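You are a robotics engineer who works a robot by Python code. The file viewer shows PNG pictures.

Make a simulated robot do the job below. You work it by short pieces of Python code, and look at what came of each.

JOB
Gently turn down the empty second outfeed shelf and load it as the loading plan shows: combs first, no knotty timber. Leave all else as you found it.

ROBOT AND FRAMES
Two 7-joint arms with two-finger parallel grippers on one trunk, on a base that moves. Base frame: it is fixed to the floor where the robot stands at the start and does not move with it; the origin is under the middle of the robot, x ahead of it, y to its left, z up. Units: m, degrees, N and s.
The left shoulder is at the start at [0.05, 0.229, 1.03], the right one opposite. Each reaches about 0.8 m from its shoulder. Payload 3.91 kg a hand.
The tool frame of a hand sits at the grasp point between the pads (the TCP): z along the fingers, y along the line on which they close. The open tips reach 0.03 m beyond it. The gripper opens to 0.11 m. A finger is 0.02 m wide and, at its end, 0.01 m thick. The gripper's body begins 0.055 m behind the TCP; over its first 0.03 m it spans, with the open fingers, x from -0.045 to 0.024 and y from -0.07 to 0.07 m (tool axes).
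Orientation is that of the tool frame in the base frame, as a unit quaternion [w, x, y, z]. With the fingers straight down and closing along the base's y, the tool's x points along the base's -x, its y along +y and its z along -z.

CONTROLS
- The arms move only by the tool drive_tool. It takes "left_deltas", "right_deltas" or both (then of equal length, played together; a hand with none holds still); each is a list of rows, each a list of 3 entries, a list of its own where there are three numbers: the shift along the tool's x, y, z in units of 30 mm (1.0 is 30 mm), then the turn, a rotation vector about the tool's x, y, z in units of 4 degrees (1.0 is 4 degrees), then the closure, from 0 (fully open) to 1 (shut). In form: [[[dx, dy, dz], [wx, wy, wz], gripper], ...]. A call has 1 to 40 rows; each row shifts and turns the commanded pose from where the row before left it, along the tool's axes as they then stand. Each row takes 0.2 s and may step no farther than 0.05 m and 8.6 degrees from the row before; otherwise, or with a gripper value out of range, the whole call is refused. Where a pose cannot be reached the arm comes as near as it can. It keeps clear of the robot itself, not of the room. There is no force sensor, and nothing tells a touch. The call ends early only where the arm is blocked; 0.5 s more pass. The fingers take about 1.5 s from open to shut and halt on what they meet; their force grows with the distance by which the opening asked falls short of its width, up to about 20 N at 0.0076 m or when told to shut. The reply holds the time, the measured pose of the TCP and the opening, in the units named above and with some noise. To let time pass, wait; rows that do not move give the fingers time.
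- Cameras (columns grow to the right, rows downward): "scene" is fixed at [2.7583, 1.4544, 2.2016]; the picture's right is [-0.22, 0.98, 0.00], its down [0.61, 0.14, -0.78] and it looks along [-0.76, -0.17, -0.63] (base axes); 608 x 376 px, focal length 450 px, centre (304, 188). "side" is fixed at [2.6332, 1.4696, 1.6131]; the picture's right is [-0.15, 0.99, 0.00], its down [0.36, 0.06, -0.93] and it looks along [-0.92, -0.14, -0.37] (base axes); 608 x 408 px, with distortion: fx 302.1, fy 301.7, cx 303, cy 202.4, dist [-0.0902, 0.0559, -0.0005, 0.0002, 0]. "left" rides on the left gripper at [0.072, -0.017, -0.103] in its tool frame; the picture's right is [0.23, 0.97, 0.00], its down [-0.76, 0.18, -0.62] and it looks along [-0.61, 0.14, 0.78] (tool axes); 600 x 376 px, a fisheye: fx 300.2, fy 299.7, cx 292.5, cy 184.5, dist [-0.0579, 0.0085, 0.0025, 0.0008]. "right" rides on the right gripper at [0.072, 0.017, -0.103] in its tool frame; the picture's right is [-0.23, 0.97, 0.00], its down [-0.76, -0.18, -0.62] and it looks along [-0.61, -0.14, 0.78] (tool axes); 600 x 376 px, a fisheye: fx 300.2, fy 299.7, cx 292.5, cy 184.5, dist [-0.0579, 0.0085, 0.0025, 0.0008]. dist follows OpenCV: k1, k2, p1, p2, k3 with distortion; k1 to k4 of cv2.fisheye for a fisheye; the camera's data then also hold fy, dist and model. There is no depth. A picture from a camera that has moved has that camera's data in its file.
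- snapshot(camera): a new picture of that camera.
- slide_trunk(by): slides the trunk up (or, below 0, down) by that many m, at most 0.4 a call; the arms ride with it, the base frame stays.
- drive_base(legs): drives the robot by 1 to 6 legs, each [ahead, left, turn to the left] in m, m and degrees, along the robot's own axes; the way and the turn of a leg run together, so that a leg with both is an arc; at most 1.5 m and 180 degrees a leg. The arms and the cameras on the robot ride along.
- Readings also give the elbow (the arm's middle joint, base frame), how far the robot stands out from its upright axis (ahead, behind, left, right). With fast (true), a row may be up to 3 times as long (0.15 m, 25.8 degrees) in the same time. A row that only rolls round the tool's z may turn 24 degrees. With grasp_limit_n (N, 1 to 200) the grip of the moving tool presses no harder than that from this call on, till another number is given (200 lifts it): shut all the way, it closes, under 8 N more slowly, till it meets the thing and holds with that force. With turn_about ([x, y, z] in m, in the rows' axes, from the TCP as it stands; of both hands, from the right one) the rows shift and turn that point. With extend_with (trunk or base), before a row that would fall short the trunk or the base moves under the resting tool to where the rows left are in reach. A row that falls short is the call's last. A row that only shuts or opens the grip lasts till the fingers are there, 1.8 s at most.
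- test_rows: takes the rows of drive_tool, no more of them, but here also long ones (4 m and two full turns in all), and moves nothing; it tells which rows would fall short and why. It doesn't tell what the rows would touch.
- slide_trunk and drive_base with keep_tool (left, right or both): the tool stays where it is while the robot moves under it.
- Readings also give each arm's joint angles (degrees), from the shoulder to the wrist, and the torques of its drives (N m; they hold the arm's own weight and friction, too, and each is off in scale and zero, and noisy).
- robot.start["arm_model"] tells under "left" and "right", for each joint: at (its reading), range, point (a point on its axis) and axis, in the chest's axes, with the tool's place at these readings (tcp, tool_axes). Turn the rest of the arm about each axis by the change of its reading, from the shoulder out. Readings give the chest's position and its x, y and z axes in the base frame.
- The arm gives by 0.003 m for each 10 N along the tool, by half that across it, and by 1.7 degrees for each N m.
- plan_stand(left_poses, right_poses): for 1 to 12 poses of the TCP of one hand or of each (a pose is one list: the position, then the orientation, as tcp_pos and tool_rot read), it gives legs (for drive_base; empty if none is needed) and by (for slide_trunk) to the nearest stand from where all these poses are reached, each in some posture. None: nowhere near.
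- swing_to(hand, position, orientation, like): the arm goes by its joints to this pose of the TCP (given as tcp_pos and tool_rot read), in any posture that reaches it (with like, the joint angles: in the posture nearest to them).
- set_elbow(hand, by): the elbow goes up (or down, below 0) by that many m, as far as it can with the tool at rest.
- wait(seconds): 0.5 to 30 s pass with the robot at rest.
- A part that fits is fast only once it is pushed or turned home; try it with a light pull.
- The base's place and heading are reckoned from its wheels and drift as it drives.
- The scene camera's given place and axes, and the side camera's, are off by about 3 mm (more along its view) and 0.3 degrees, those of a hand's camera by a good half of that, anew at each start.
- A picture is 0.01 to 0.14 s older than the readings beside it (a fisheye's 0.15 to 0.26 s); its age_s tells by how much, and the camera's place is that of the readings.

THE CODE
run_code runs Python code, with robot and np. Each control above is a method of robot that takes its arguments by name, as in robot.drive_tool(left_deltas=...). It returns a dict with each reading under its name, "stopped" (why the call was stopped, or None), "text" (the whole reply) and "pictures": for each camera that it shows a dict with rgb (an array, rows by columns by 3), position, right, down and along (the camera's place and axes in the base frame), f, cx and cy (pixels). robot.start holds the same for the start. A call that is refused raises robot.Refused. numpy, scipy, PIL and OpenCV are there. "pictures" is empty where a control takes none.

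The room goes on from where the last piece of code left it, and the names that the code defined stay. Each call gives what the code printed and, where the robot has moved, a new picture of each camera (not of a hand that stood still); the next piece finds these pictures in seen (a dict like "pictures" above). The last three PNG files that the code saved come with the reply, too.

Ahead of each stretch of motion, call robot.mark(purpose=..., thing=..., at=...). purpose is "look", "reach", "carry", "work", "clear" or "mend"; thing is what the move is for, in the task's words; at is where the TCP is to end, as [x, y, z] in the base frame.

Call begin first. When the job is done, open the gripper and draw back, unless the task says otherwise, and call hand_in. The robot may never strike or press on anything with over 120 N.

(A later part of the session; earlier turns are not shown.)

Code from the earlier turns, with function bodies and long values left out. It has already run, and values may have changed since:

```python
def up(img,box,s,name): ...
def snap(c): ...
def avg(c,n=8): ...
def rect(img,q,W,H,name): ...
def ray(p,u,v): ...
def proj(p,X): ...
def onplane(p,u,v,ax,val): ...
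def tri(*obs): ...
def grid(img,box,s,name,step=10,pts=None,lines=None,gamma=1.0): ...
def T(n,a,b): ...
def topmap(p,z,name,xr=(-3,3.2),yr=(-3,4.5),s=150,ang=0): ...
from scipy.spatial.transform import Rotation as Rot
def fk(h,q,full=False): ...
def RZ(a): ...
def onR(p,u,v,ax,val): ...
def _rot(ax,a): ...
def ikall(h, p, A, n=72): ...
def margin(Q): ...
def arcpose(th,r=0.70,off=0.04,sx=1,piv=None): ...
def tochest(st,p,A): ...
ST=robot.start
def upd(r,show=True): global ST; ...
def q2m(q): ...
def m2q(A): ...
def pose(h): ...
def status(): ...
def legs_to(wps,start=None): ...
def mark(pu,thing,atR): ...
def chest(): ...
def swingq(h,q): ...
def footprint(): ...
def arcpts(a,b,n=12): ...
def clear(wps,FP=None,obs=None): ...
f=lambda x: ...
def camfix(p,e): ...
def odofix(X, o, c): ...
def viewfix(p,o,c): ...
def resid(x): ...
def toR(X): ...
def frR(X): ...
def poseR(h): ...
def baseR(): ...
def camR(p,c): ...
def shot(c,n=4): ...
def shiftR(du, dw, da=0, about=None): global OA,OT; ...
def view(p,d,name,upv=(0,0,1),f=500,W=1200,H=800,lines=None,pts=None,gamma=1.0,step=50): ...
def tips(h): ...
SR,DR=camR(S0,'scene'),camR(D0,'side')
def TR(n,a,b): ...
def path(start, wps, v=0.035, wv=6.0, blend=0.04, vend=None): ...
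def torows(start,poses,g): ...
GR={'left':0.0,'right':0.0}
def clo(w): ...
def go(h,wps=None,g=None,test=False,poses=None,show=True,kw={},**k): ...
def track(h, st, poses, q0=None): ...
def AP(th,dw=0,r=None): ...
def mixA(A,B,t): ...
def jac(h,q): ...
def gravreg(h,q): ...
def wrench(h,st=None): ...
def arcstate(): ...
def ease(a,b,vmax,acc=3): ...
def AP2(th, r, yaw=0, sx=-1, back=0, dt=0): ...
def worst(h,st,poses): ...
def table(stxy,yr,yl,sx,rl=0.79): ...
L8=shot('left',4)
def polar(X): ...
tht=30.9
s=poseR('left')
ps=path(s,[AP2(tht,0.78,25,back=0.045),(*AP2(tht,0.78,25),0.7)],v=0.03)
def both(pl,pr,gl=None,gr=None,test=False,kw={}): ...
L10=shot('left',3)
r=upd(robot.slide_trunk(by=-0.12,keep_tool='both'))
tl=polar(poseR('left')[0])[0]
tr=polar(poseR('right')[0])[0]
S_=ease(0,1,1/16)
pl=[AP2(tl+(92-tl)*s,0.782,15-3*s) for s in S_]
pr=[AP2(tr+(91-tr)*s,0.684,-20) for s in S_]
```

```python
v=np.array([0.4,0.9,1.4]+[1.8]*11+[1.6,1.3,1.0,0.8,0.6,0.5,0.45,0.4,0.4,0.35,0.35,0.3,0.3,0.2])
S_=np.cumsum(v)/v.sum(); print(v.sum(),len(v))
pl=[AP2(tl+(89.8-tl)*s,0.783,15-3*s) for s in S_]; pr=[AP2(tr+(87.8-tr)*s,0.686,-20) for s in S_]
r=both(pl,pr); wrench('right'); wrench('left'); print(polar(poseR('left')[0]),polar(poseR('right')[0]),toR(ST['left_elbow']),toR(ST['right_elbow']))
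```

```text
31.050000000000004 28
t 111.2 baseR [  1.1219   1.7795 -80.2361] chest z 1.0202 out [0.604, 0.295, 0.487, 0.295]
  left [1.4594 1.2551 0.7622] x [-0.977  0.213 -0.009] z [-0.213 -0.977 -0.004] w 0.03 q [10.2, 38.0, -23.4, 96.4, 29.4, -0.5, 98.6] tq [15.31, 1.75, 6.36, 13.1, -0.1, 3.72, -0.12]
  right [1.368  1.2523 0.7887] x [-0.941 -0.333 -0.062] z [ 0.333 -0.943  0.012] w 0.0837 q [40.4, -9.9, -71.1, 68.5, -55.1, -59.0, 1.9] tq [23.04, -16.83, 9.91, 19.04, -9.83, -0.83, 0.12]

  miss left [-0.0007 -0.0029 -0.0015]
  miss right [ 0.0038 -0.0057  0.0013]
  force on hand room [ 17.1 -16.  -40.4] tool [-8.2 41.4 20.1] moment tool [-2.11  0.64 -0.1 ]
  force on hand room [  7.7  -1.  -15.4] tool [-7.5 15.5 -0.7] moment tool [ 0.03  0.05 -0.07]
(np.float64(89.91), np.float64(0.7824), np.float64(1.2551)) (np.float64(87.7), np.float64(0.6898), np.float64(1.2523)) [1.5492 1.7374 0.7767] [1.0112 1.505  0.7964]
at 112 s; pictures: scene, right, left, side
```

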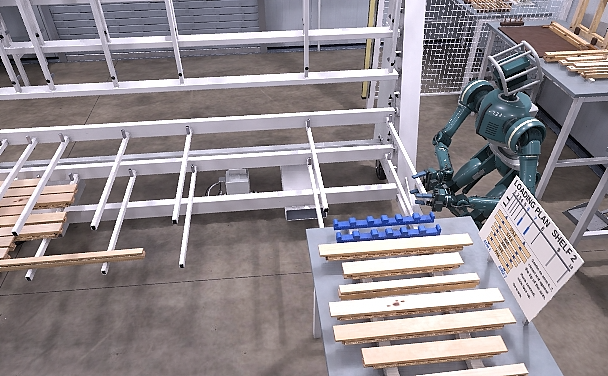

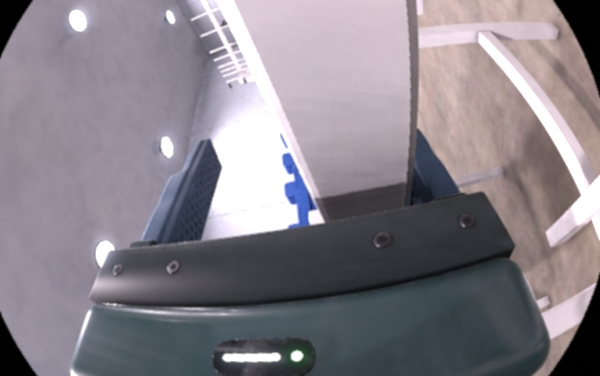

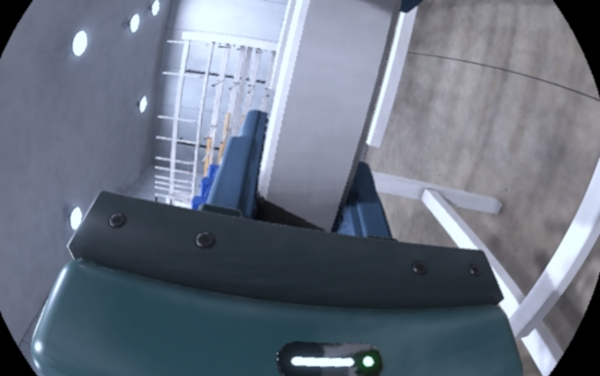

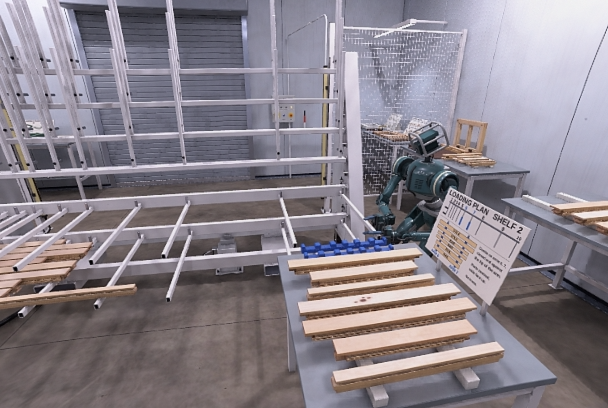

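```python
def down(h,d,n):
    p,A=poseR(h); return [(p+[0,0,-d*(i+1)/n],A) for i in range(n)]
r=both(down('left',0.014,5),down('right',0.012,5)); wrench('right'); wrench('left'); print(polar(poseR('left')[0]),polar(poseR('right')[0]))
```

```text
t 115.0 baseR [  1.1218   1.7796 -80.2361] chest z 1.0197 out [0.604, 0.295, 0.486, 0.295]
  left [1.4594 1.2551 0.7622] x [-0.977  0.211 -0.007] z [-0.211 -0.977  0.   ] w 0.03 q [10.4, 37.7, -23.5, 95.9, 29.5, -0.3, 98.5] tq [5.49, -0.07, -1.18, 6.0, -0.29, 0.11, -0.4]
  right [1.3683 1.2521 0.7785] x [-0.942 -0.329 -0.063] z [ 0.329 -0.944  0.022] w 0.0632 q [40.0, -10.5, -71.8, 65.8, -57.2, -58.6, 4.8] tq [23.18, -16.04, 9.35, 18.18, -9.5, -1.48, 0.12]

  miss left [0.    0.    0.014]
  miss right [ 0.0004 -0.0002  0.0018]
  force on hand room [ 17.4 -15.3 -39.6] tool [-8.9 40.7 19.3] moment tool [-2.02  0.68 -0.1 ]
  force on hand room [11.3  3.1  5.5] tool [-10.4  -5.4  -5.4] moment tool [-0.18  0.09 -0.33]
(np.float64(89.91), np.float64(0.7824), np.float64(1.2551)) (np.float64(88.55), np.float64(0.6904), np.float64(1.2521))
at 115 s; pictures: scene, right, side
```

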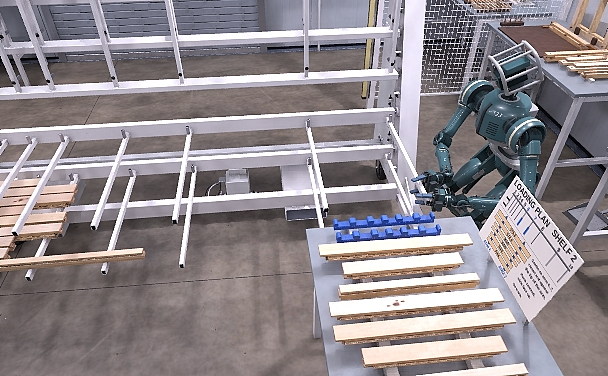

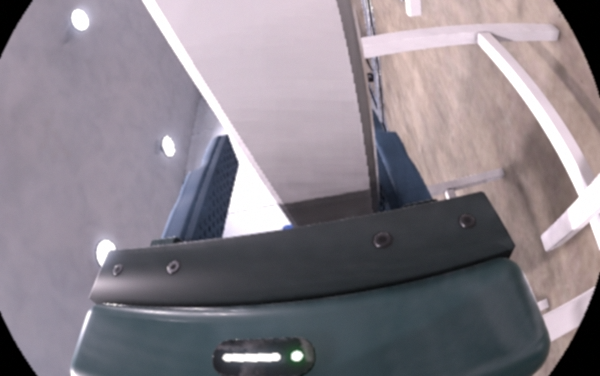

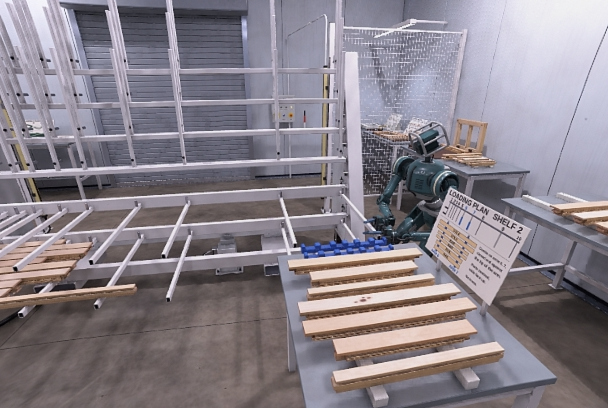

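```python
QT=np.array([24,3,0,133,0,-108,0.])
def chestR():
    c,C=chest(); return toR(c),RZ(baseR()[2])
def fkR(h,q):
    p,A=fk(h,q); c,C=chestR(); return c+C@p,Rot.from_matrix(C@A).as_matrix()
def pad(a,b):
    n=max(len(a),len(b)); return a+[a[-1]]*(n-len(a)),b+[b[-1]]*(n-len(b))
mark('clear','second outfeed shelf',fkR('left',QT)[0])
r=both(down('left',0.0,4),down('right',0.022,4),gl=clo(0.085),gr=0.0); wrench('right');wrench('left')
sl,sr=poseR('left'),poseR('right')
pl=path(sl,[(sl[0]-0.085*sl[1][:,2],sl[1]),(sl[0]-0.11*sl[1][:,2]+[0,0,0.08],mixA(sl[1],fkR('left',QT)[1],0.35)),fkR('left',QT)],v=0.035,wv=7)
pr=path(sr,[(sr[0]-0.085*sr[1][:,2],sr[1]),(np.array([1.22,1.345,0.89]),mixA(sr[1],fkR('right',QT)[1],0.45)),fkR('right',QT)],v=0.035,wv=7)
pl,pr=pad(pl,pr); print(fkR('left',QT)[0],fkR('right',QT)[0]); both(pl,pr,test=True);
```

```text
t 118.2 baseR [  1.1218   1.7796 -80.3361] chest z 1.0201 out [0.606, 0.295, 0.488, 0.295]
  left [1.4591 1.2554 0.7615] x [-0.976  0.217 -0.016] z [-0.217 -0.976 -0.001] w 0.0852 q [11.3, 38.6, -24.8, 94.8, 29.9, 0.9, 98.7] tq [8.41, 5.21, 5.64, 4.4, 0.1, 0.96, 0.06]
  right [1.37   1.2456 0.7793] x [-0.941 -0.331 -0.076] z [ 0.328 -0.944  0.046] w 0.1102 q [40.7, -11.4, -71.7, 62.5, -59.7, -57.4, 8.5] tq [7.95, -7.8, 2.37, 5.88, -1.1, -0.09, -0.07]

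  miss left [-0.0003  0.0003 -0.0007]
  miss right [ 0.0017 -0.0065  0.0228]
  force on hand room [ 2.2 -6.7 -0.8] tool [0.2 1.2 7. ] moment tool [ 0.03 -0.1   0.06]
  force on hand room [-2.6 -1.8 -0.9] tool [2.2 0.9 2.4] moment tool [-0.17  0.03  0.11]
[1.4438 1.3543 0.889 ] [0.962  1.2723 0.8891]
20 every row is in reach
at 118 s; pictures: scene, right, left, side
```

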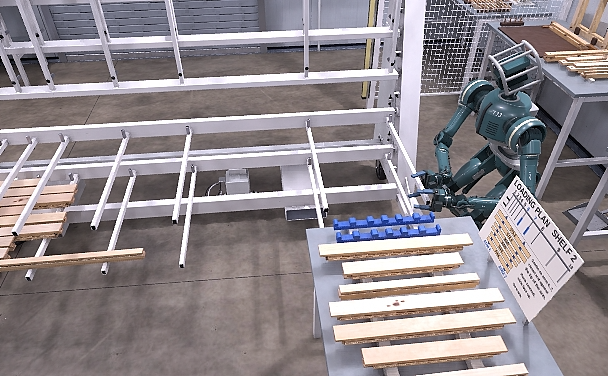

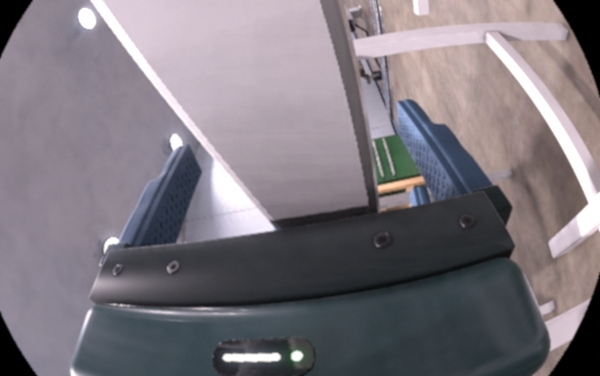

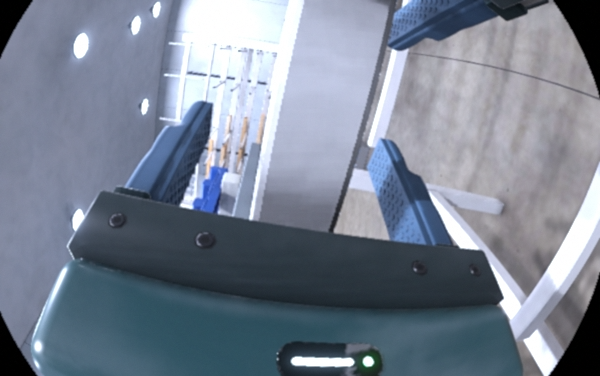

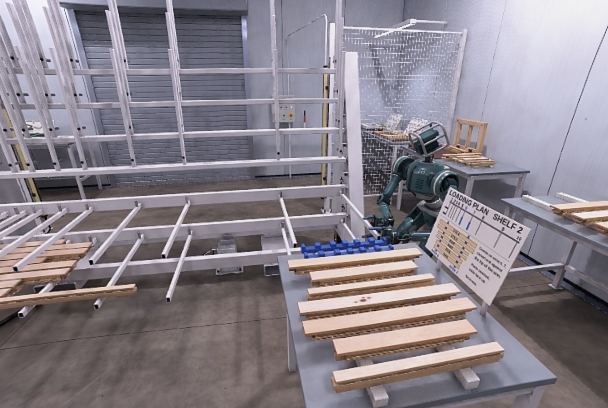

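```python
def fingerpts(p,A,w):
    return np.array([p+A@np.array([x_,s*(w/2+t),z]) for x_ in (-0.01,0.01) for s in (1,-1) for t in (0,0.012) for z in (0.03,0,-0.03)]+[p+A@np.array([x_,y,z]) for x_ in (-0.045,0.024) for y in (-0.07,0,0.07) for z in (-0.055,-0.11)]+[p+A@np.array([0.085,y,-0.1]) for y in (-0.02,0.02)])
def boxd(P_,lo,hi):
    d=np.maximum(np.array(lo)-P_,P_-np.array(hi)); return np.where((d<0).all(1),d.max(1),np.linalg.norm(np.maximum(d,0),axis=1)).min()
for ps_,w in ((pl,0.085),(pr,0.11)):
    print([round(boxd(fingerpts(p,A,w),(0.7,1.24,0.747),(1.5,1.275,0.777)),3) for p,A in ps_])
print(min(np.linalg.norm(fingerpts(*a,0.085)[:,None]-fingerpts(*b,0.11)[None],axis=2).min() for a,b in zip(pl,pr)))
r=both(pl,pr); print(toR(ST['left_elbow']),toR(ST['right_elbow']))
```

```text
[np.float64(0.027), np.float64(0.027), np.float64(0.027), np.float64(0.03), np.float64(0.039), np.float64(0.046), np.float64(0.052), np.float64(0.059), np.float64(0.066), np.float64(0.072), np.float64(0.076), np.float64(0.08), np.float64(0.085), np.float64(0.09), np.float64(0.096), np.float64(0.099), np.float64(0.098), np.float64(0.098), np.float64(0.098), np.float64(0.098)]
[np.float64(0.02), np.float64(0.021), np.float64(0.022), np.float64(0.02), np.float64(0.024), np.float64(0.03), np.float64(0.036), np.float64(0.044), np.float64(0.054), np.float64(0.064), np.float64(0.071), np.float64(0.072), np.float64(0.07), np.float64(0.069), np.float64(0.069), np.float64(0.071), np.float64(0.075), np.float64(0.078), np.float64(0.081), np.float64(0.082)]
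0.026048777855775217
t 122.8 baseR [  1.1218   1.7796 -80.3361] chest z 1.0218 out [0.503, 0.295, 0.547, 0.316]
  left [1.4419 1.3549 0.889 ] x [-0.09   0.649 -0.756] z [ 0.176 -0.736 -0.653] w 0.0852 q [45.2, 55.4, -40.9, 133.0, 33.7, -89.7, 55.3] tq [8.33, 3.64, 5.78, 1.17, -0.51, 0.52, 0.03]
  right [0.9607 1.2757 0.8884] x [-0.134  0.642 -0.755] z [ 0.077 -0.753 -0.654] w 0.1102 q [23.3, -2.9, 2.8, 134.2, -4.7, -107.9, -6.4] tq [5.82, 0.7, -0.66, 3.94, -0.06, 0.69, 0.02]

  miss left [-0.0018  0.0006 -0.    ]
  miss right [-0.0013  0.0034 -0.0007]
[1.6251 1.6714 0.8995] [0.942  1.5535 0.7435]
at 123 s; pictures: scene, right, left, side
```

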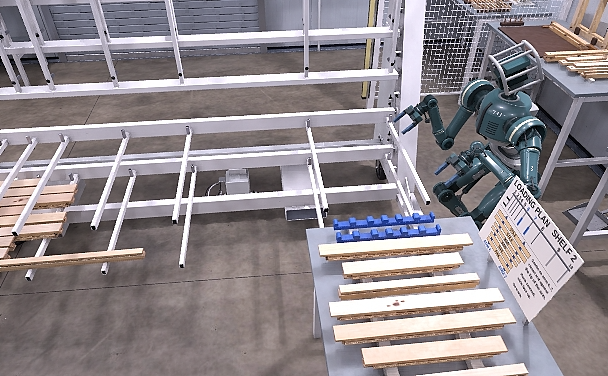

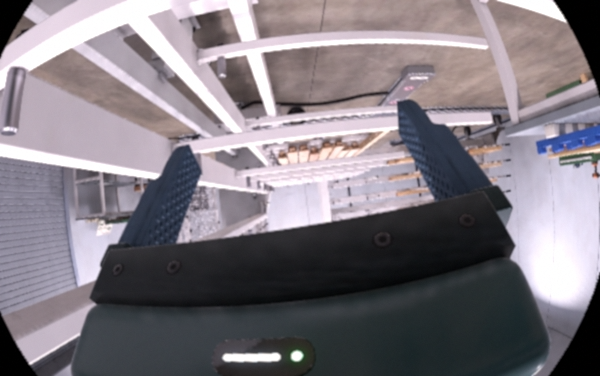

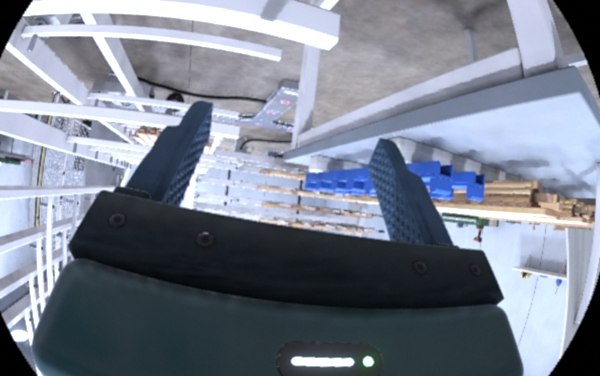

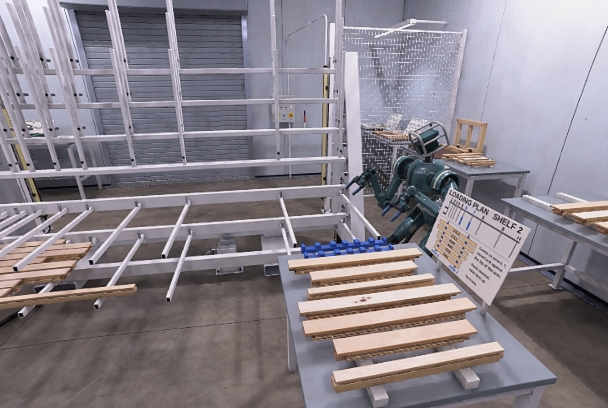

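```python
L11=shot('left',6); S11=shot('scene',6); D11=shot('side',6)
V11=view(L11,np.array([1.74,1.15,0.86])-L11['position'],'a.png',f=1500,W=1500,H=700)
V8=view(L8,np.array([1.74,1.15,0.86])-L8['position'],'b.png',f=1500,W=1500,H=700)
V10=view(L10,np.array([1.74,1.03,0.86])-L10['position'],'c.png',f=1300,W=1500,H=900)
print(L11['position'],L8['position'],L10['position'])
```

```text
[1.4013 1.4759 0.9003] [1.4006 1.4864 0.9552] [1.3247 1.3774 1.1631]
at 123 s; pictures: a.png, b.png, c.png
```

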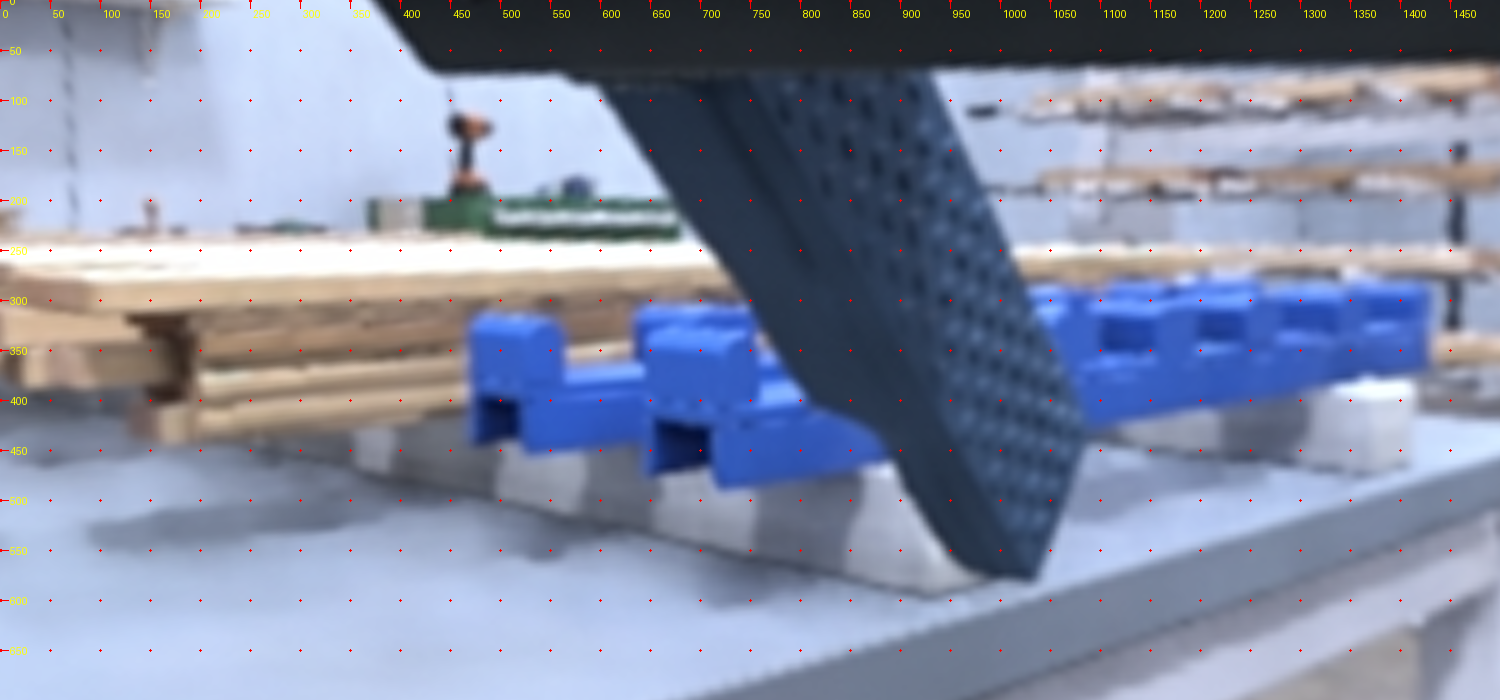

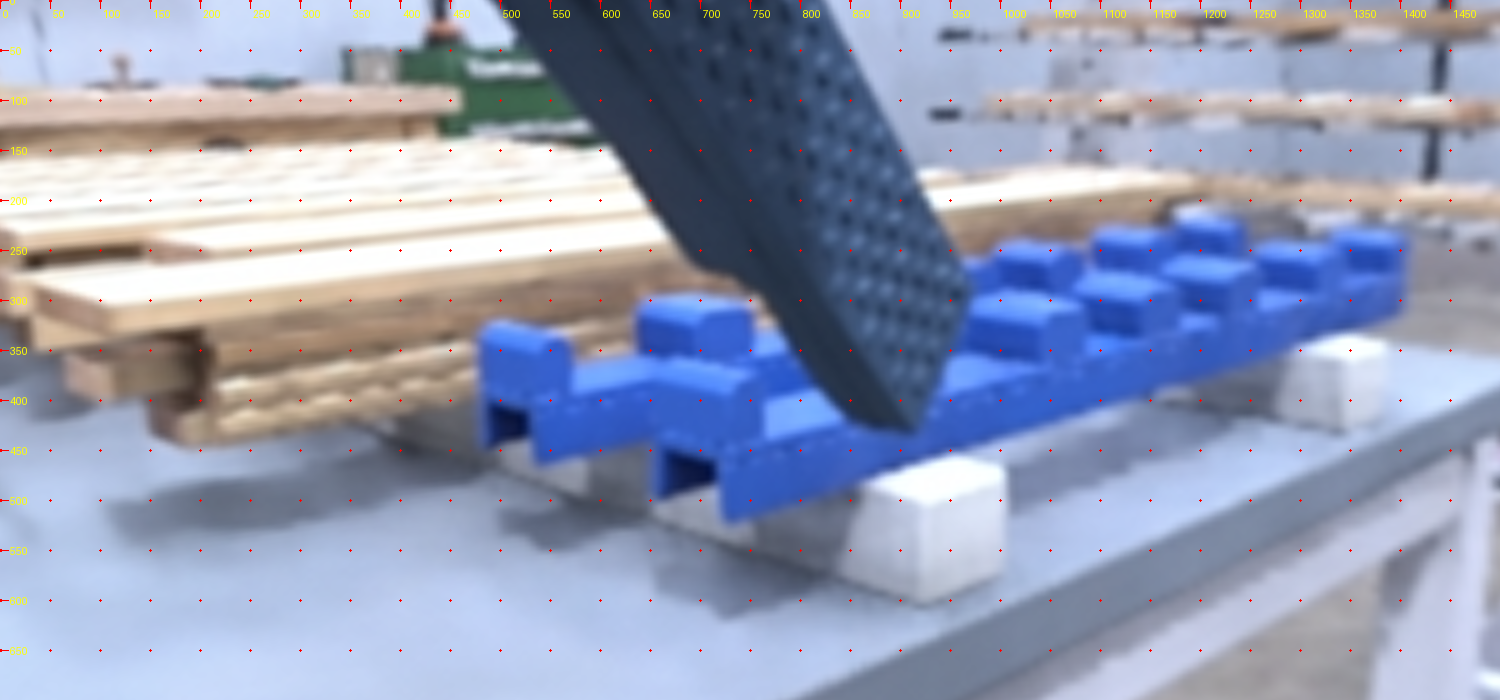

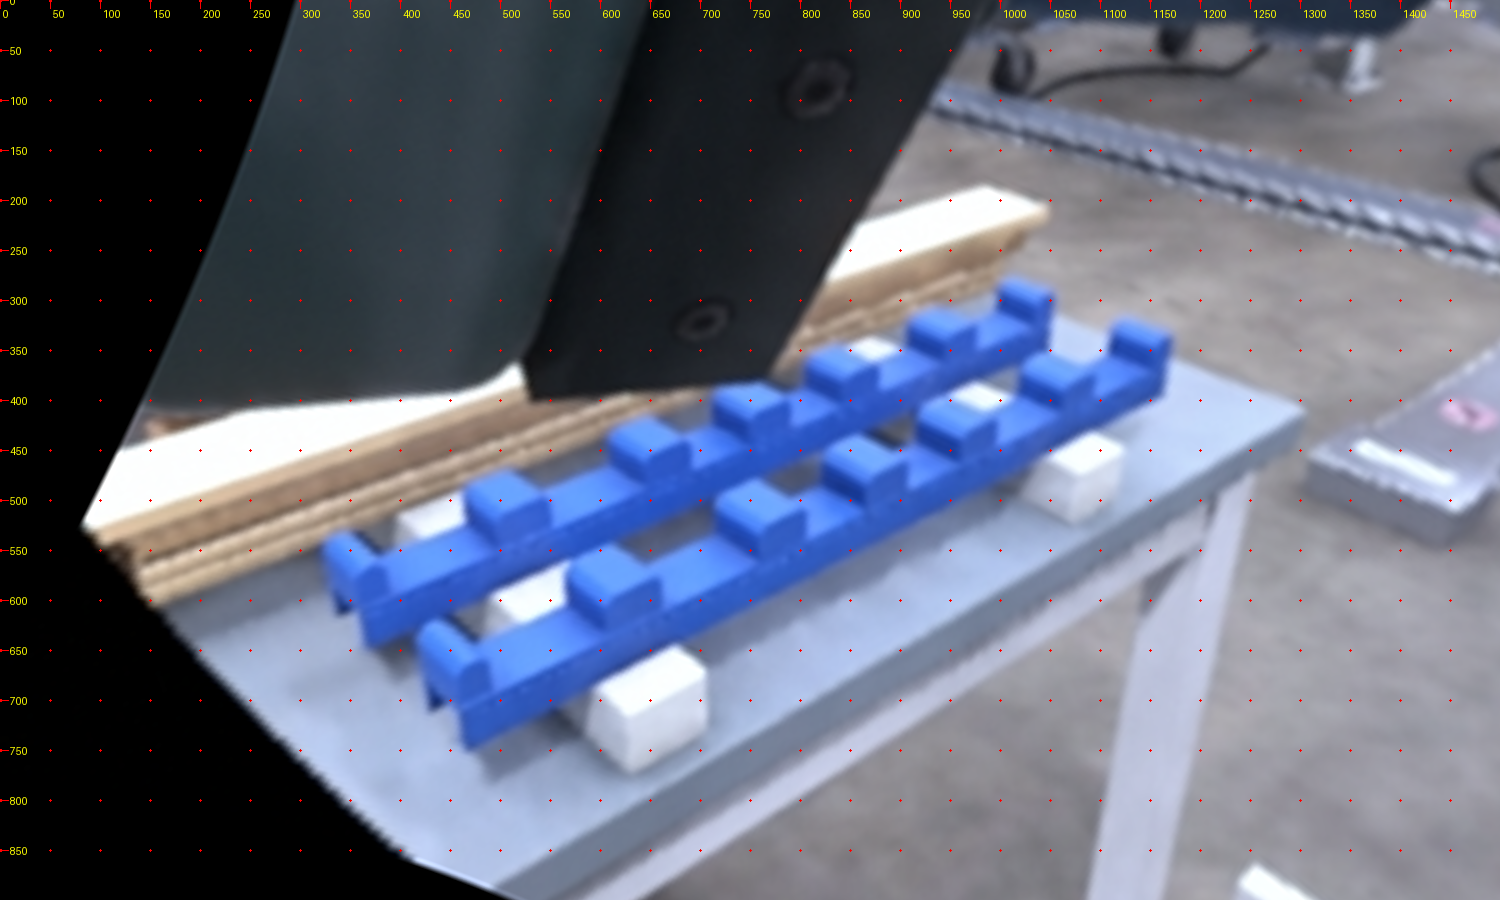

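```python
c1,e=tri((V11,718,490),(V8,726,523),(V10,467,751)); print('near bottom corner',c1,e)
c2,e=tri((V11,1428,366),(V8,1404,313),(V10,1164,393)); print('far bottom corner',c2,e)
for n,u,v in [('other wall outer bottom',645,477),('other wall inner',654,476),('near wall inner',711,487),('channel top near',711,428),('channel top far',654,420),('tooth top',718,330),('deck',716,417)]: print(n,onplane(V11,u,v,1,c1[1]))
for n,u,v in [('deck',760,412),('tooth top',745,330)]: print(n,onplane(V11,u,v,0,c1[0]))
for n,u,v in [('t0 end',490,695),('t1 a',612,627),('t1 b',661,606),('t2 a',762,558),('t2 b',805,540),('t3 a',871,508),('t3 b',907,491),('t4a',964,464),('t4b',996,449),('t5a',1066,417),('t5b',1093,404),('t6a',1153,378),('t6b',1168,370)]: print(n,onplane(V10,u,v,0,c1[0]))
print('batten',tri((V11,932,597),(V8,925,606),(V10,632,773)))
print('stile top corner',tri((V11,92,284),(V8,108,305)), 'stile bottom',tri((V11,186,445),(V8,203,446),(V10,155,609)))
```

```text
near bottom corner [1.672  1.2251 0.8333] [0.0011, 0.001, 0.002]
far bottom corner [1.6772 0.7799 0.8344] [0.0007, 0.0003, 0.0009]
other wall outer bottom [1.7018 1.2251 0.8333]
other wall inner [1.6981 1.2251 0.834 ]
near wall inner [1.6761 1.2251 0.8339]
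channel top near [1.676  1.2251 0.8489]
channel top far [1.698  1.2251 0.8488]
tooth top [1.6734 1.2251 0.8735]
deck [1.6742 1.2251 0.8518]
deck [1.672  1.2119 0.8521]
tooth top [1.672  1.2171 0.8732]
t0 end [1.672  1.2114 0.8512]
t1 a [1.672  1.1569 0.8558]
t1 b [1.672  1.1333 0.8548]
t2 a [1.672  1.0802 0.8549]
t2 b [1.672  1.0558 0.8537]
t3 a [1.672  1.0158 0.8541]
t3 b [1.672  0.9926 0.8541]
t4a [1.672  0.9537 0.8541]
t4b [1.672  0.9305 0.854 ]
t5a [1.672  0.8763 0.8533]
t5b [1.672  0.8541 0.8534]
t6a [1.672  0.801  0.8518]
t6b [1.672  0.7873 0.8524]
batten (array([1.6532, 1.1648, 0.7993]), [0.0004, 0.0007, 0.0011])
stile top corner (array([1.8401, 1.3147, 0.8824]), [0.0003, 0.0003]) stile bottom (array([1.8407, 1.2862, 0.8325]), [0.0021, 0.0036, 0.0056])
at 123 s; pictures: none, as the robot has not moved
```

```python
mark('reach','comb',[1.687,1.0,0.86])
r=upd(robot.set_elbow(hand='left',by=-0.155),False)
r=upd(robot.slide_trunk(by=0.07))
print(onplane(DR,556,378,2,0.8),onplane(DR,470,402,2,0.8))
OBS={'rack':(0.245,0.8,-1.4,1.49),'frame':(0.245,1.15,1.3,1.48),'t3':(1.24,3.05,2.32,3.2),'table':(1.64,2.56,0.64,1.42),'bench':(4.2,5,-2,1.3),'fb':(1.92,2.22,-2.2,-0.58),'s1':(0.7,1.58,-1.4,0.08)}
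def fp2():
    return np.array([(0.3*np.cos(a),0.3*np.sin(a)) for a in np.linspace(0,2*np.pi,24)]+[(x_,s*0.32) for x_ in np.linspace(0,0.5,6) for s in (1,-1)]+[(0.5,y) for y in np.linspace(-0.32,0.32,7)])
wp=[(1.30,1.90,-30),(1.60,1.87,0),(2.65,1.85,0),(3.08,1.30,-90),(3.08,0.70,-90)]
c=[tuple(baseR())]+wp
for a,b in zip(c[:-1],c[1:]): print(b,clear([a,b],fp2()))
```

```text
t 126.0 baseR [  1.1218   1.7796 -80.3361] chest z 1.091 out [0.504, 0.295, 0.337, 0.316]
  left [1.4438 1.3543 0.9584] x [-0.09   0.649 -0.756] z [ 0.176 -0.736 -0.653] w 0.0852 q [23.8, 10.6, -3.9, 133.0, 5.4, -107.0, 8.4] tq [9.01, 0.59, 1.6, 2.79, -0.04, 0.6, 0.0]
  right [0.9616 1.2753 0.9601] x [-0.133  0.641 -0.756] z [ 0.075 -0.754 -0.652] w 0.1102 q [23.3, -2.5, 2.6, 134.2, -4.5, -108.0, -6.0] tq [6.05, 0.68, -0.3, 4.04, 0.02, 0.48, -0.02]
[2.4874 1.4069 0.8   ] [2.5092 1.1039 0.8   ]
(1.3, 1.9, -30) {'rack': 0.056, 'frame': -0.089, 't3': 0.121, 'table': 0.015, 'bench': 2.385, 'fb': 1.921, 's1': 1.13}
(1.6, 1.87, 0) {'rack': 0.347, 'frame': 0.12, 't3': 0.121, 'table': -0.035, 'bench': 2.115, 'fb': 1.979, 's1': 1.293}
(2.65, 1.85, 0) {'rack': 0.586, 'frame': 0.296, 't3': 0.13, 'table': 0.112, 'bench': 1.075, 'fb': 2.118, 's1': 1.47}
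(3.08, 1.3, -90) {'rack': 1.585, 'frame': 1.247, 't3': 0.15, 'table': 0.142, 'bench': 0.626, 'fb': 1.482, 's1': 1.382}
(3.08, 0.7, -90) {'rack': 1.96, 'frame': 1.61, 't3': 0.723, 'table': 0.2, 'bench': 0.8, 'fb': 0.949, 's1': 1.186}
at 126 s; pictures: scene, right, left, side
```

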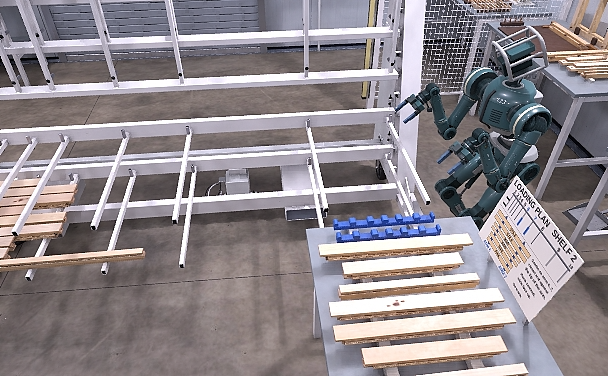

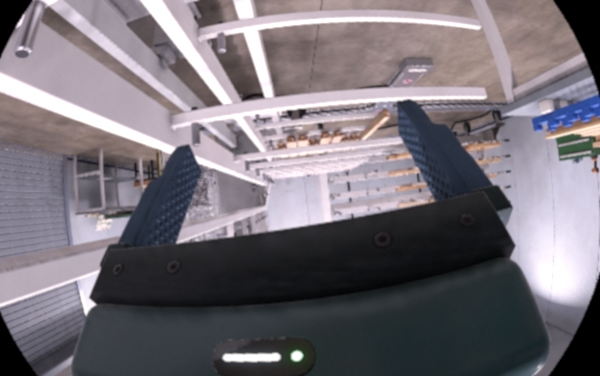

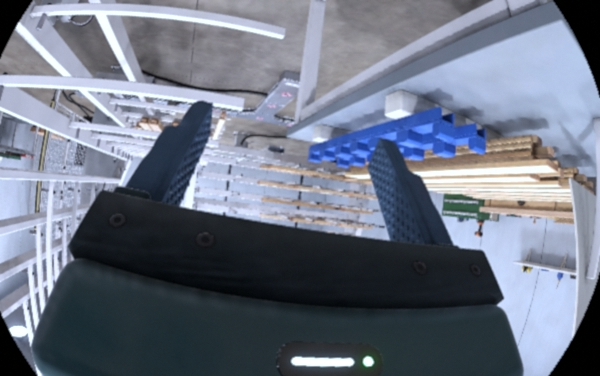

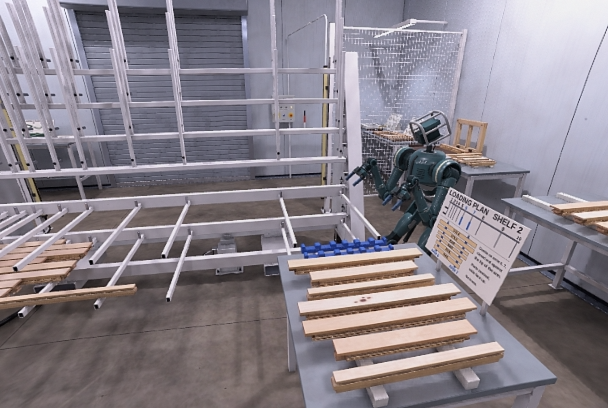

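```python
wp=[(1.22,1.90,-20),(1.55,1.88,0),(2.65,1.85,0),(3.10,1.30,-90),(3.10,0.70,-90),(2.50,0.08,-180)]
c=[tuple(baseR())]+wp
for a,b in zip(c[:-1],c[1:]): print(b,clear([a,b],fp2()))
L=legs_to(wp); print(L)
r=upd(robot.drive_base(legs=L)); print(r['text'].split('clock')[0])
```

```text
(1.22, 1.9, -20) {'rack': 0.056, 'frame': -0.089, 't3': 0.119, 'table': 0.024, 'bench': 2.456, 'fb': 1.932, 's1': 1.131}
(1.55, 1.88, 0) {'rack': 0.29, 'frame': 0.101, 't3': 0.119, 'table': 0.02, 'bench': 2.166, 'fb': 2.035, 's1': 1.348}
(2.65, 1.85, 0) {'rack': 0.546, 'frame': 0.269, 't3': 0.12, 'table': 0.113, 'bench': 1.075, 'fb': 2.121, 's1': 1.479}
(3.1, 1.3, -90) {'rack': 1.585, 'frame': 1.247, 't3': 0.15, 'table': 0.142, 'bench': 0.614, 'fb': 1.489, 's1': 1.399}
(3.1, 0.7, -90) {'rack': 1.98, 'frame': 1.63, 't3': 0.723, 'table': 0.22, 'bench': 0.78, 'fb': 0.96, 's1': 1.206}
(2.5, 0.08, -180) {'rack': 1.2, 'frame': 1.238, 't3': 1.323, 'table': 0.204, 'bench': 0.78, 'fb': 0.247, 's1': 0.42}
[[-0.031, 0.1598, 60.34], [0.3301, 0.0378, 20.0], [1.1, -0.03, 0.0], [0.7854, -0.0785, -90.0], [0.6, -0.0, 0.0], [0.9582, 0.0157, -90.0]]
t 147.6 baseR [   2.5124    0.0549 -178.1361] chest z 1.0907 out [0.504, 0.295, 0.336, 0.316]
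  left [ 2.0465 -0.2059  0.9579] x [ 0.654 -0.    -0.757] z [-0.755 -0.072 -0.652] w 0.0852 q [24.0, 10.5, -4.0, 133.0, 5.3, -107.2, 8.5] tq [8.15, 0.33, 1.7, 3.0, -0.06, 0.8, -0.06]
  right [2.0343 0.2832 0.9607] x [ 0.653  0.042 -0.757] z [-0.758  0.029 -0.652] w 0.1102 q [23.5, -2.5, 2.6, 134.1, -4.5, -108.1, -6.0] tq [6.09, 0.45, -0.34, 4.01, 0.01, 0.58, 0.0]
at 148 s; pictures: scene, right, left, side
```

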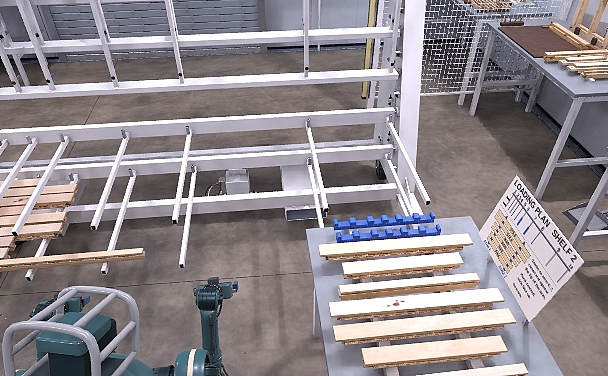

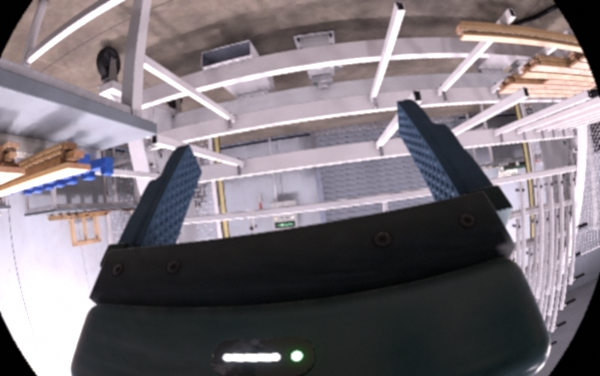

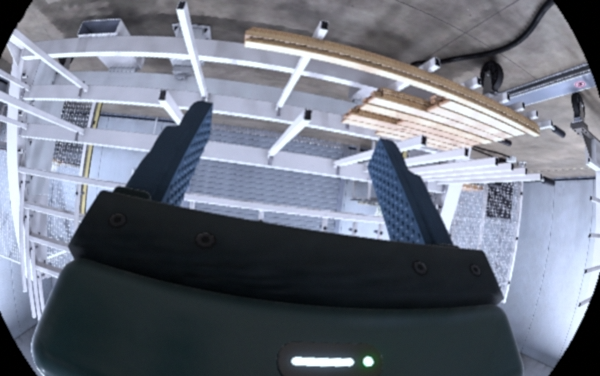

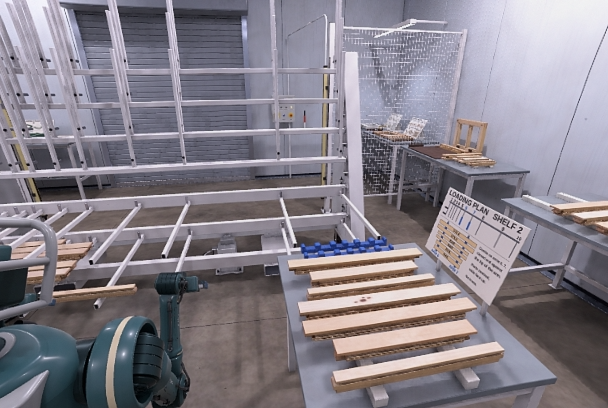

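```python
L12=shot('left',6); R12=shot('right',6); S12=shot('scene',6); D12=shot('side',6)
LM={'s1_8':(1.574,0.059,0.535),'s1_7':(1.575,-0.304,0.535),'s1_6':(1.578,-0.643,0.535),'s2_8':(1.49,0.059,0.762),'s2_7':(1.49,-0.304,0.762),'s2_6':(1.49,-0.643,0.762),'tFL':(1.648,0.654,0.80)}
grid(L12['rgb'],(140,0,460,180),5,'a.png',pts=proj(L12,list(LM.values())))
grid(R12['rgb'],(140,0,600,180),3.5,'b.png',pts=proj(R12,list(LM.values())))
grid(S12['rgb'],(0,110,250,290),6,'c.png',pts=proj(S12,list(LM.values())))
```

```text
at 148 s; pictures: a.png, b.png, c.png
```

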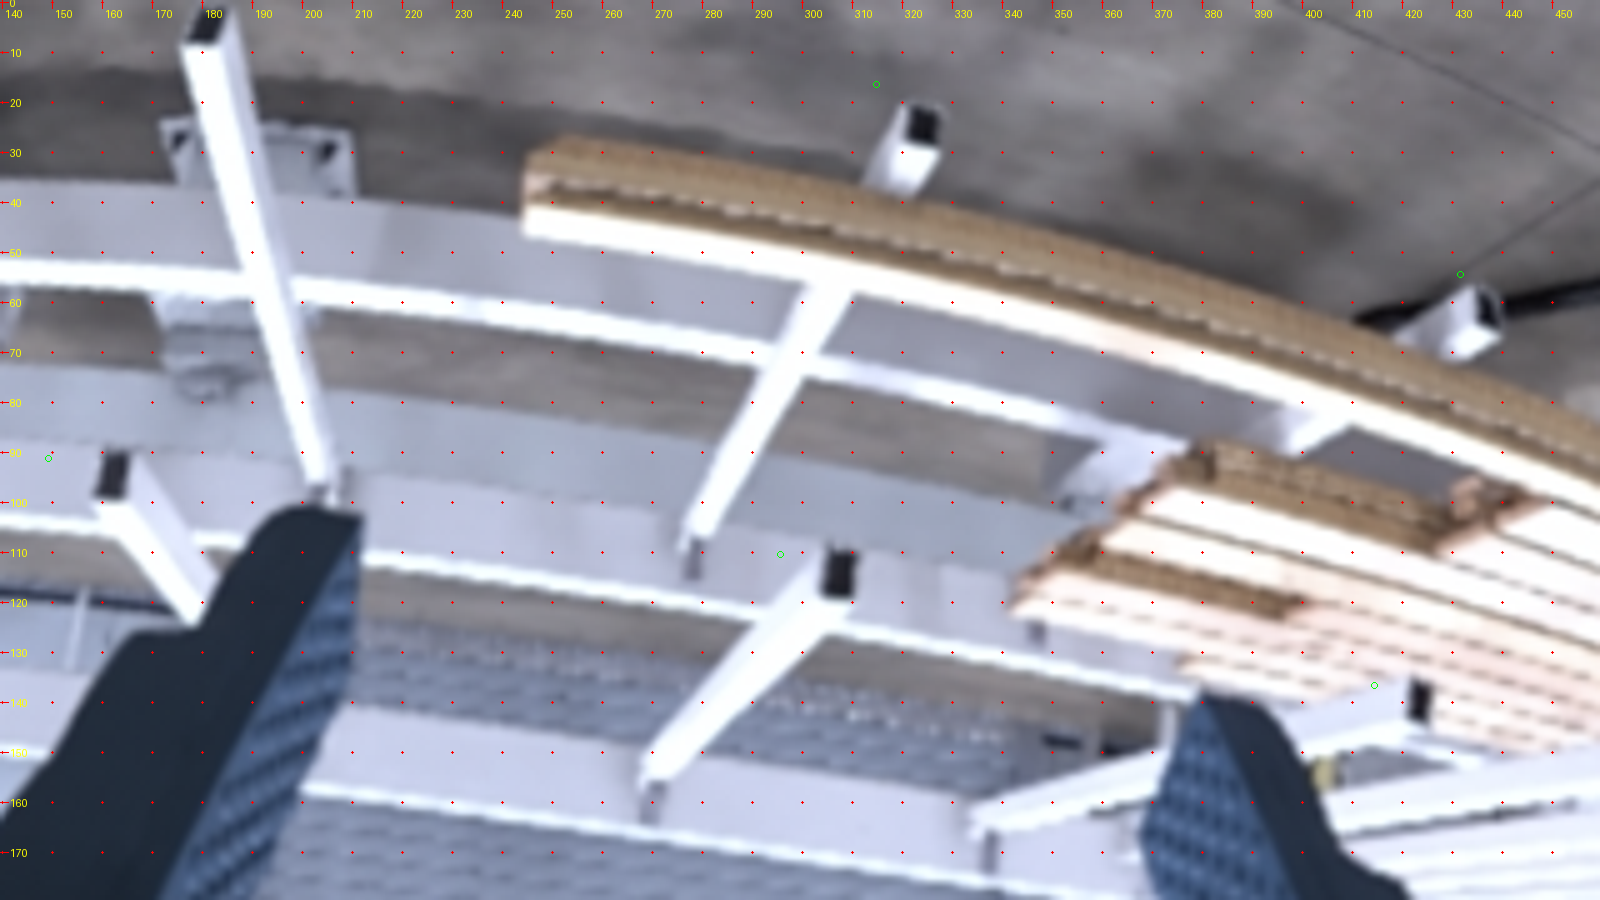

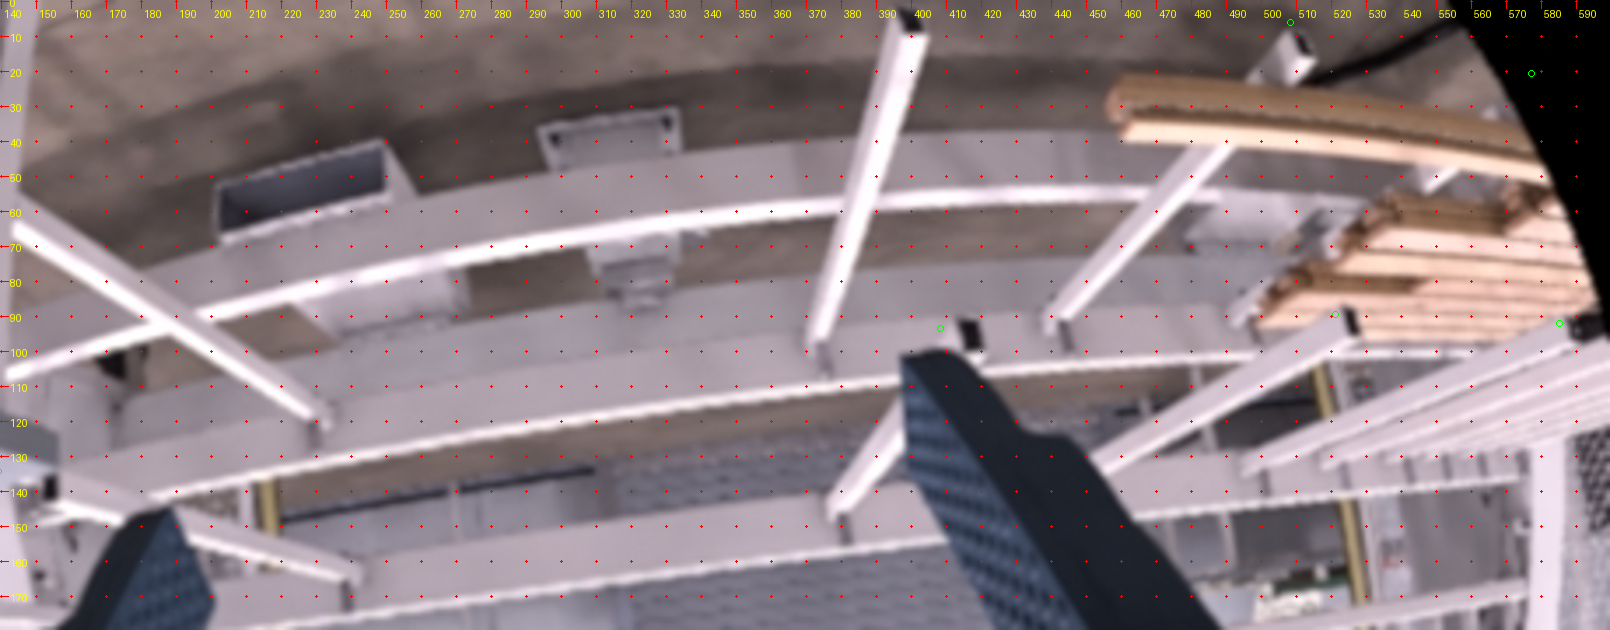

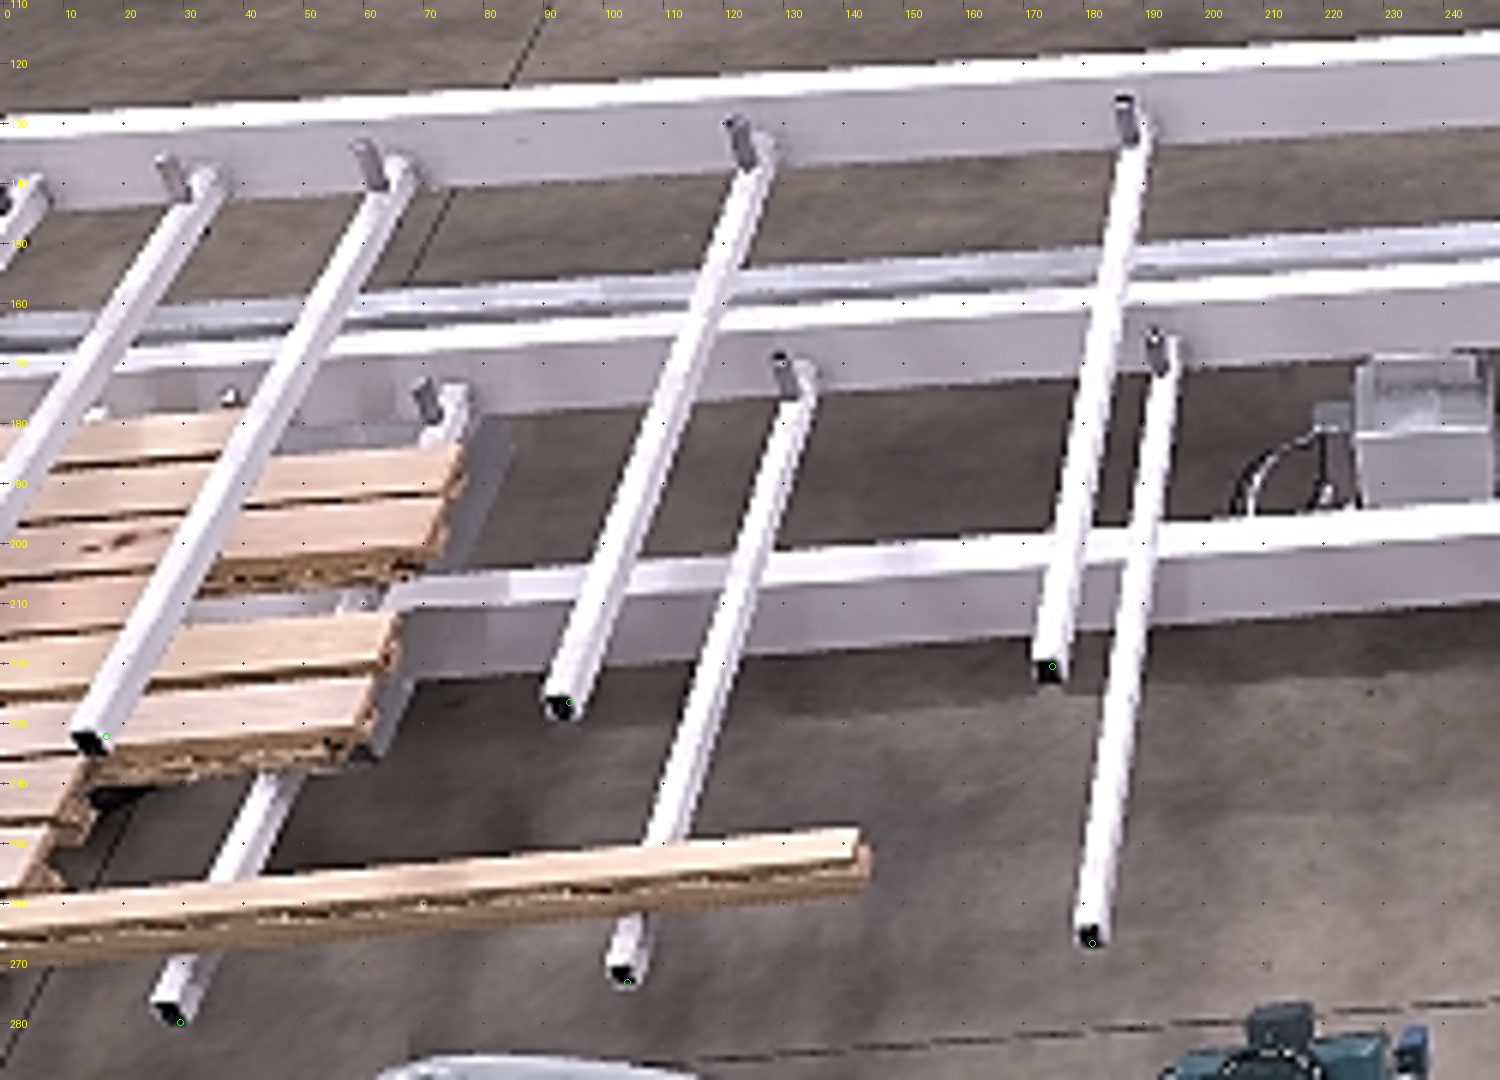

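```python
oL={'s1_8':(181,3.5),'s1_7':(324,24.3),'s1_6':(436.3,62),'s2_8':(162.2,94.6),'s2_7':(307.3,114.3),'s2_6':(423.4,139.7)}
oR={'s1_8':(399.3,4.5),'s1_7':(511.5,12),'s2_8':(416.8,95),'s2_7':(525.7,91.8),'s2_9':(154,138.7)}
oS={'s2_8':(174.3,220.8),'s2_7':(93,227),'s2_6':(14.3,233),'s1_8':(181.3,265.3),'s1_7':(103.3,271.7),'s1_6':(28,277.8)}
for k in oL:
    if k in oR: print(k,tri((L12,*oL[k]),(R12,*oR[k])))
print('L s2_6',onplane(L12,*oL['s2_6'],2,0.765),'R s2_9',onplane(R12,*oR['s2_9'],2,0.765))
for k in oS: print('scene',k,onplane(S12,*oS[k],2,0.765 if k[1]=='2' else 0.537))
for n,uv in (('pin8',(187.5,133.3)),('pin7',(124,137.3)),('pin6',(62.5,141))): print(n,onplane(S12,*uv,2,0.78))
print('L pin7 base',onplane(L12,270.5,155.5,2,0.78),'pin6 base',onplane(L12,337.5,165.7,2,0.78),'R pin8 base',onplane(R12,380,146.5,2,0.78))
```

```text
s1_8 (array([1.5399, 0.0307, 0.5303]), [0.0008, 0.0008])
s1_7 (array([ 1.5448, -0.3362,  0.5327]), [0.0011, 0.0011])
s2_8 (array([1.4658, 0.0296, 0.7606]), [0.0001, 0.0001])
s2_7 (array([ 1.4709, -0.3376,  0.7618]), [0.0012, 0.0012])
L s2_6 [ 1.4939 -0.6731  0.765 ] R s2_9 [1.4698 0.734  0.765 ]
scene s2_8 [1.4942 0.0572 0.765 ]
scene s2_7 [ 1.4955 -0.3084  0.765 ]
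scene s2_6 [ 1.4967 -0.6523  0.765 ]
scene s1_8 [1.5658 0.0573 0.537 ]
scene s1_7 [ 1.566  -0.3092  0.537 ]
scene s1_6 [ 1.5656 -0.6539  0.537 ]
pin8 [0.7548 0.0517 0.78  ]
pin7 [ 0.7578 -0.3121  0.78  ]
pin6 [ 0.7588 -0.6569  0.78  ]
L pin7 base [ 0.7438 -0.3454  0.78  ] pin6 base [ 0.7498 -0.6872  0.78  ] R pin8 base [0.7303 0.0221 0.78  ]
at 148 s; pictures: none, as the robot has not moved
```

```python
shiftR(0.0245,0.0285,-0.6,about=(1.471,-0.3376))
print(baseR())
for n,uv in (('c1 near-left bottom',(333.7,229.3)),('c1 near-right bottom',(433.5,222.3)),('c2 near-left bottom',(336.8,242)),('c2 right',(439.5,234))): print(n,onplane(SR,*uv,2,0.835))
wp=[(1.93,0.32,80)]
print(np.round(arcpts(tuple(baseR()),wp[0],6),3))
r=upd(robot.drive_base(legs=legs_to(wp))); print(r['text'].split('clock')[0])
L13=shot('left',6); R13=shot('right',8); S13=shot('scene'); D13=shot('side')
view(R13,np.array([2.1,1.33,1.0])-R13['position'],'a.png',f=1500,W=1400,H=900,step=0)
V13=view(L13,(0,1,-0.25),'b.png',f=1000,W=1400,H=800,pts=[(1.648,0.654,0.8),(1.645,1.414,0.8),(1.49,0.765,0.762),(1.49,1.26,0.762)])
```

```text
[   2.5409    0.0725 -178.7361]
c1 near-left bottom [1.7013 0.77   0.835 ]
c1 near-right bottom [1.7059 1.2121 0.835 ]
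c2 near-left bottom [1.7777 0.771  0.835 ]
c2 right [1.7789 1.2138 0.835 ]
[[   2.541    0.072 -178.736]
 [   2.399    0.025 -198.988]
 [   2.249    0.03  -219.24 ]
 [   2.11     0.086 -239.492]
 [   1.999    0.187 -259.744]
 [   1.93     0.32  -279.996]]
t 152.3 baseR [ 1.9123  0.3271 81.9639] chest z 1.0908 out [0.504, 0.295, 0.336, 0.316]
  left [1.7344 0.831  0.959 ] x [-0.112 -0.645 -0.756] z [ 0.058  0.755 -0.653] w 0.0852 q [24.0, 10.5, -4.0, 133.0, 5.4, -107.2, 8.5] tq [8.05, 0.33, 2.13, 3.03, -0.11, 0.72, -0.01]
  right [2.2177 0.7567 0.9606] x [-0.071 -0.65  -0.757] z [ 0.159  0.742 -0.652] w 0.1102 q [23.5, -2.5, 2.6, 134.1, -4.5, -108.1, -6.0] tq [5.9, 0.31, -0.64, 4.07, 0.06, 0.55, -0.02]
at 152 s; pictures: scene, right, left, side, a.png, b.png
```

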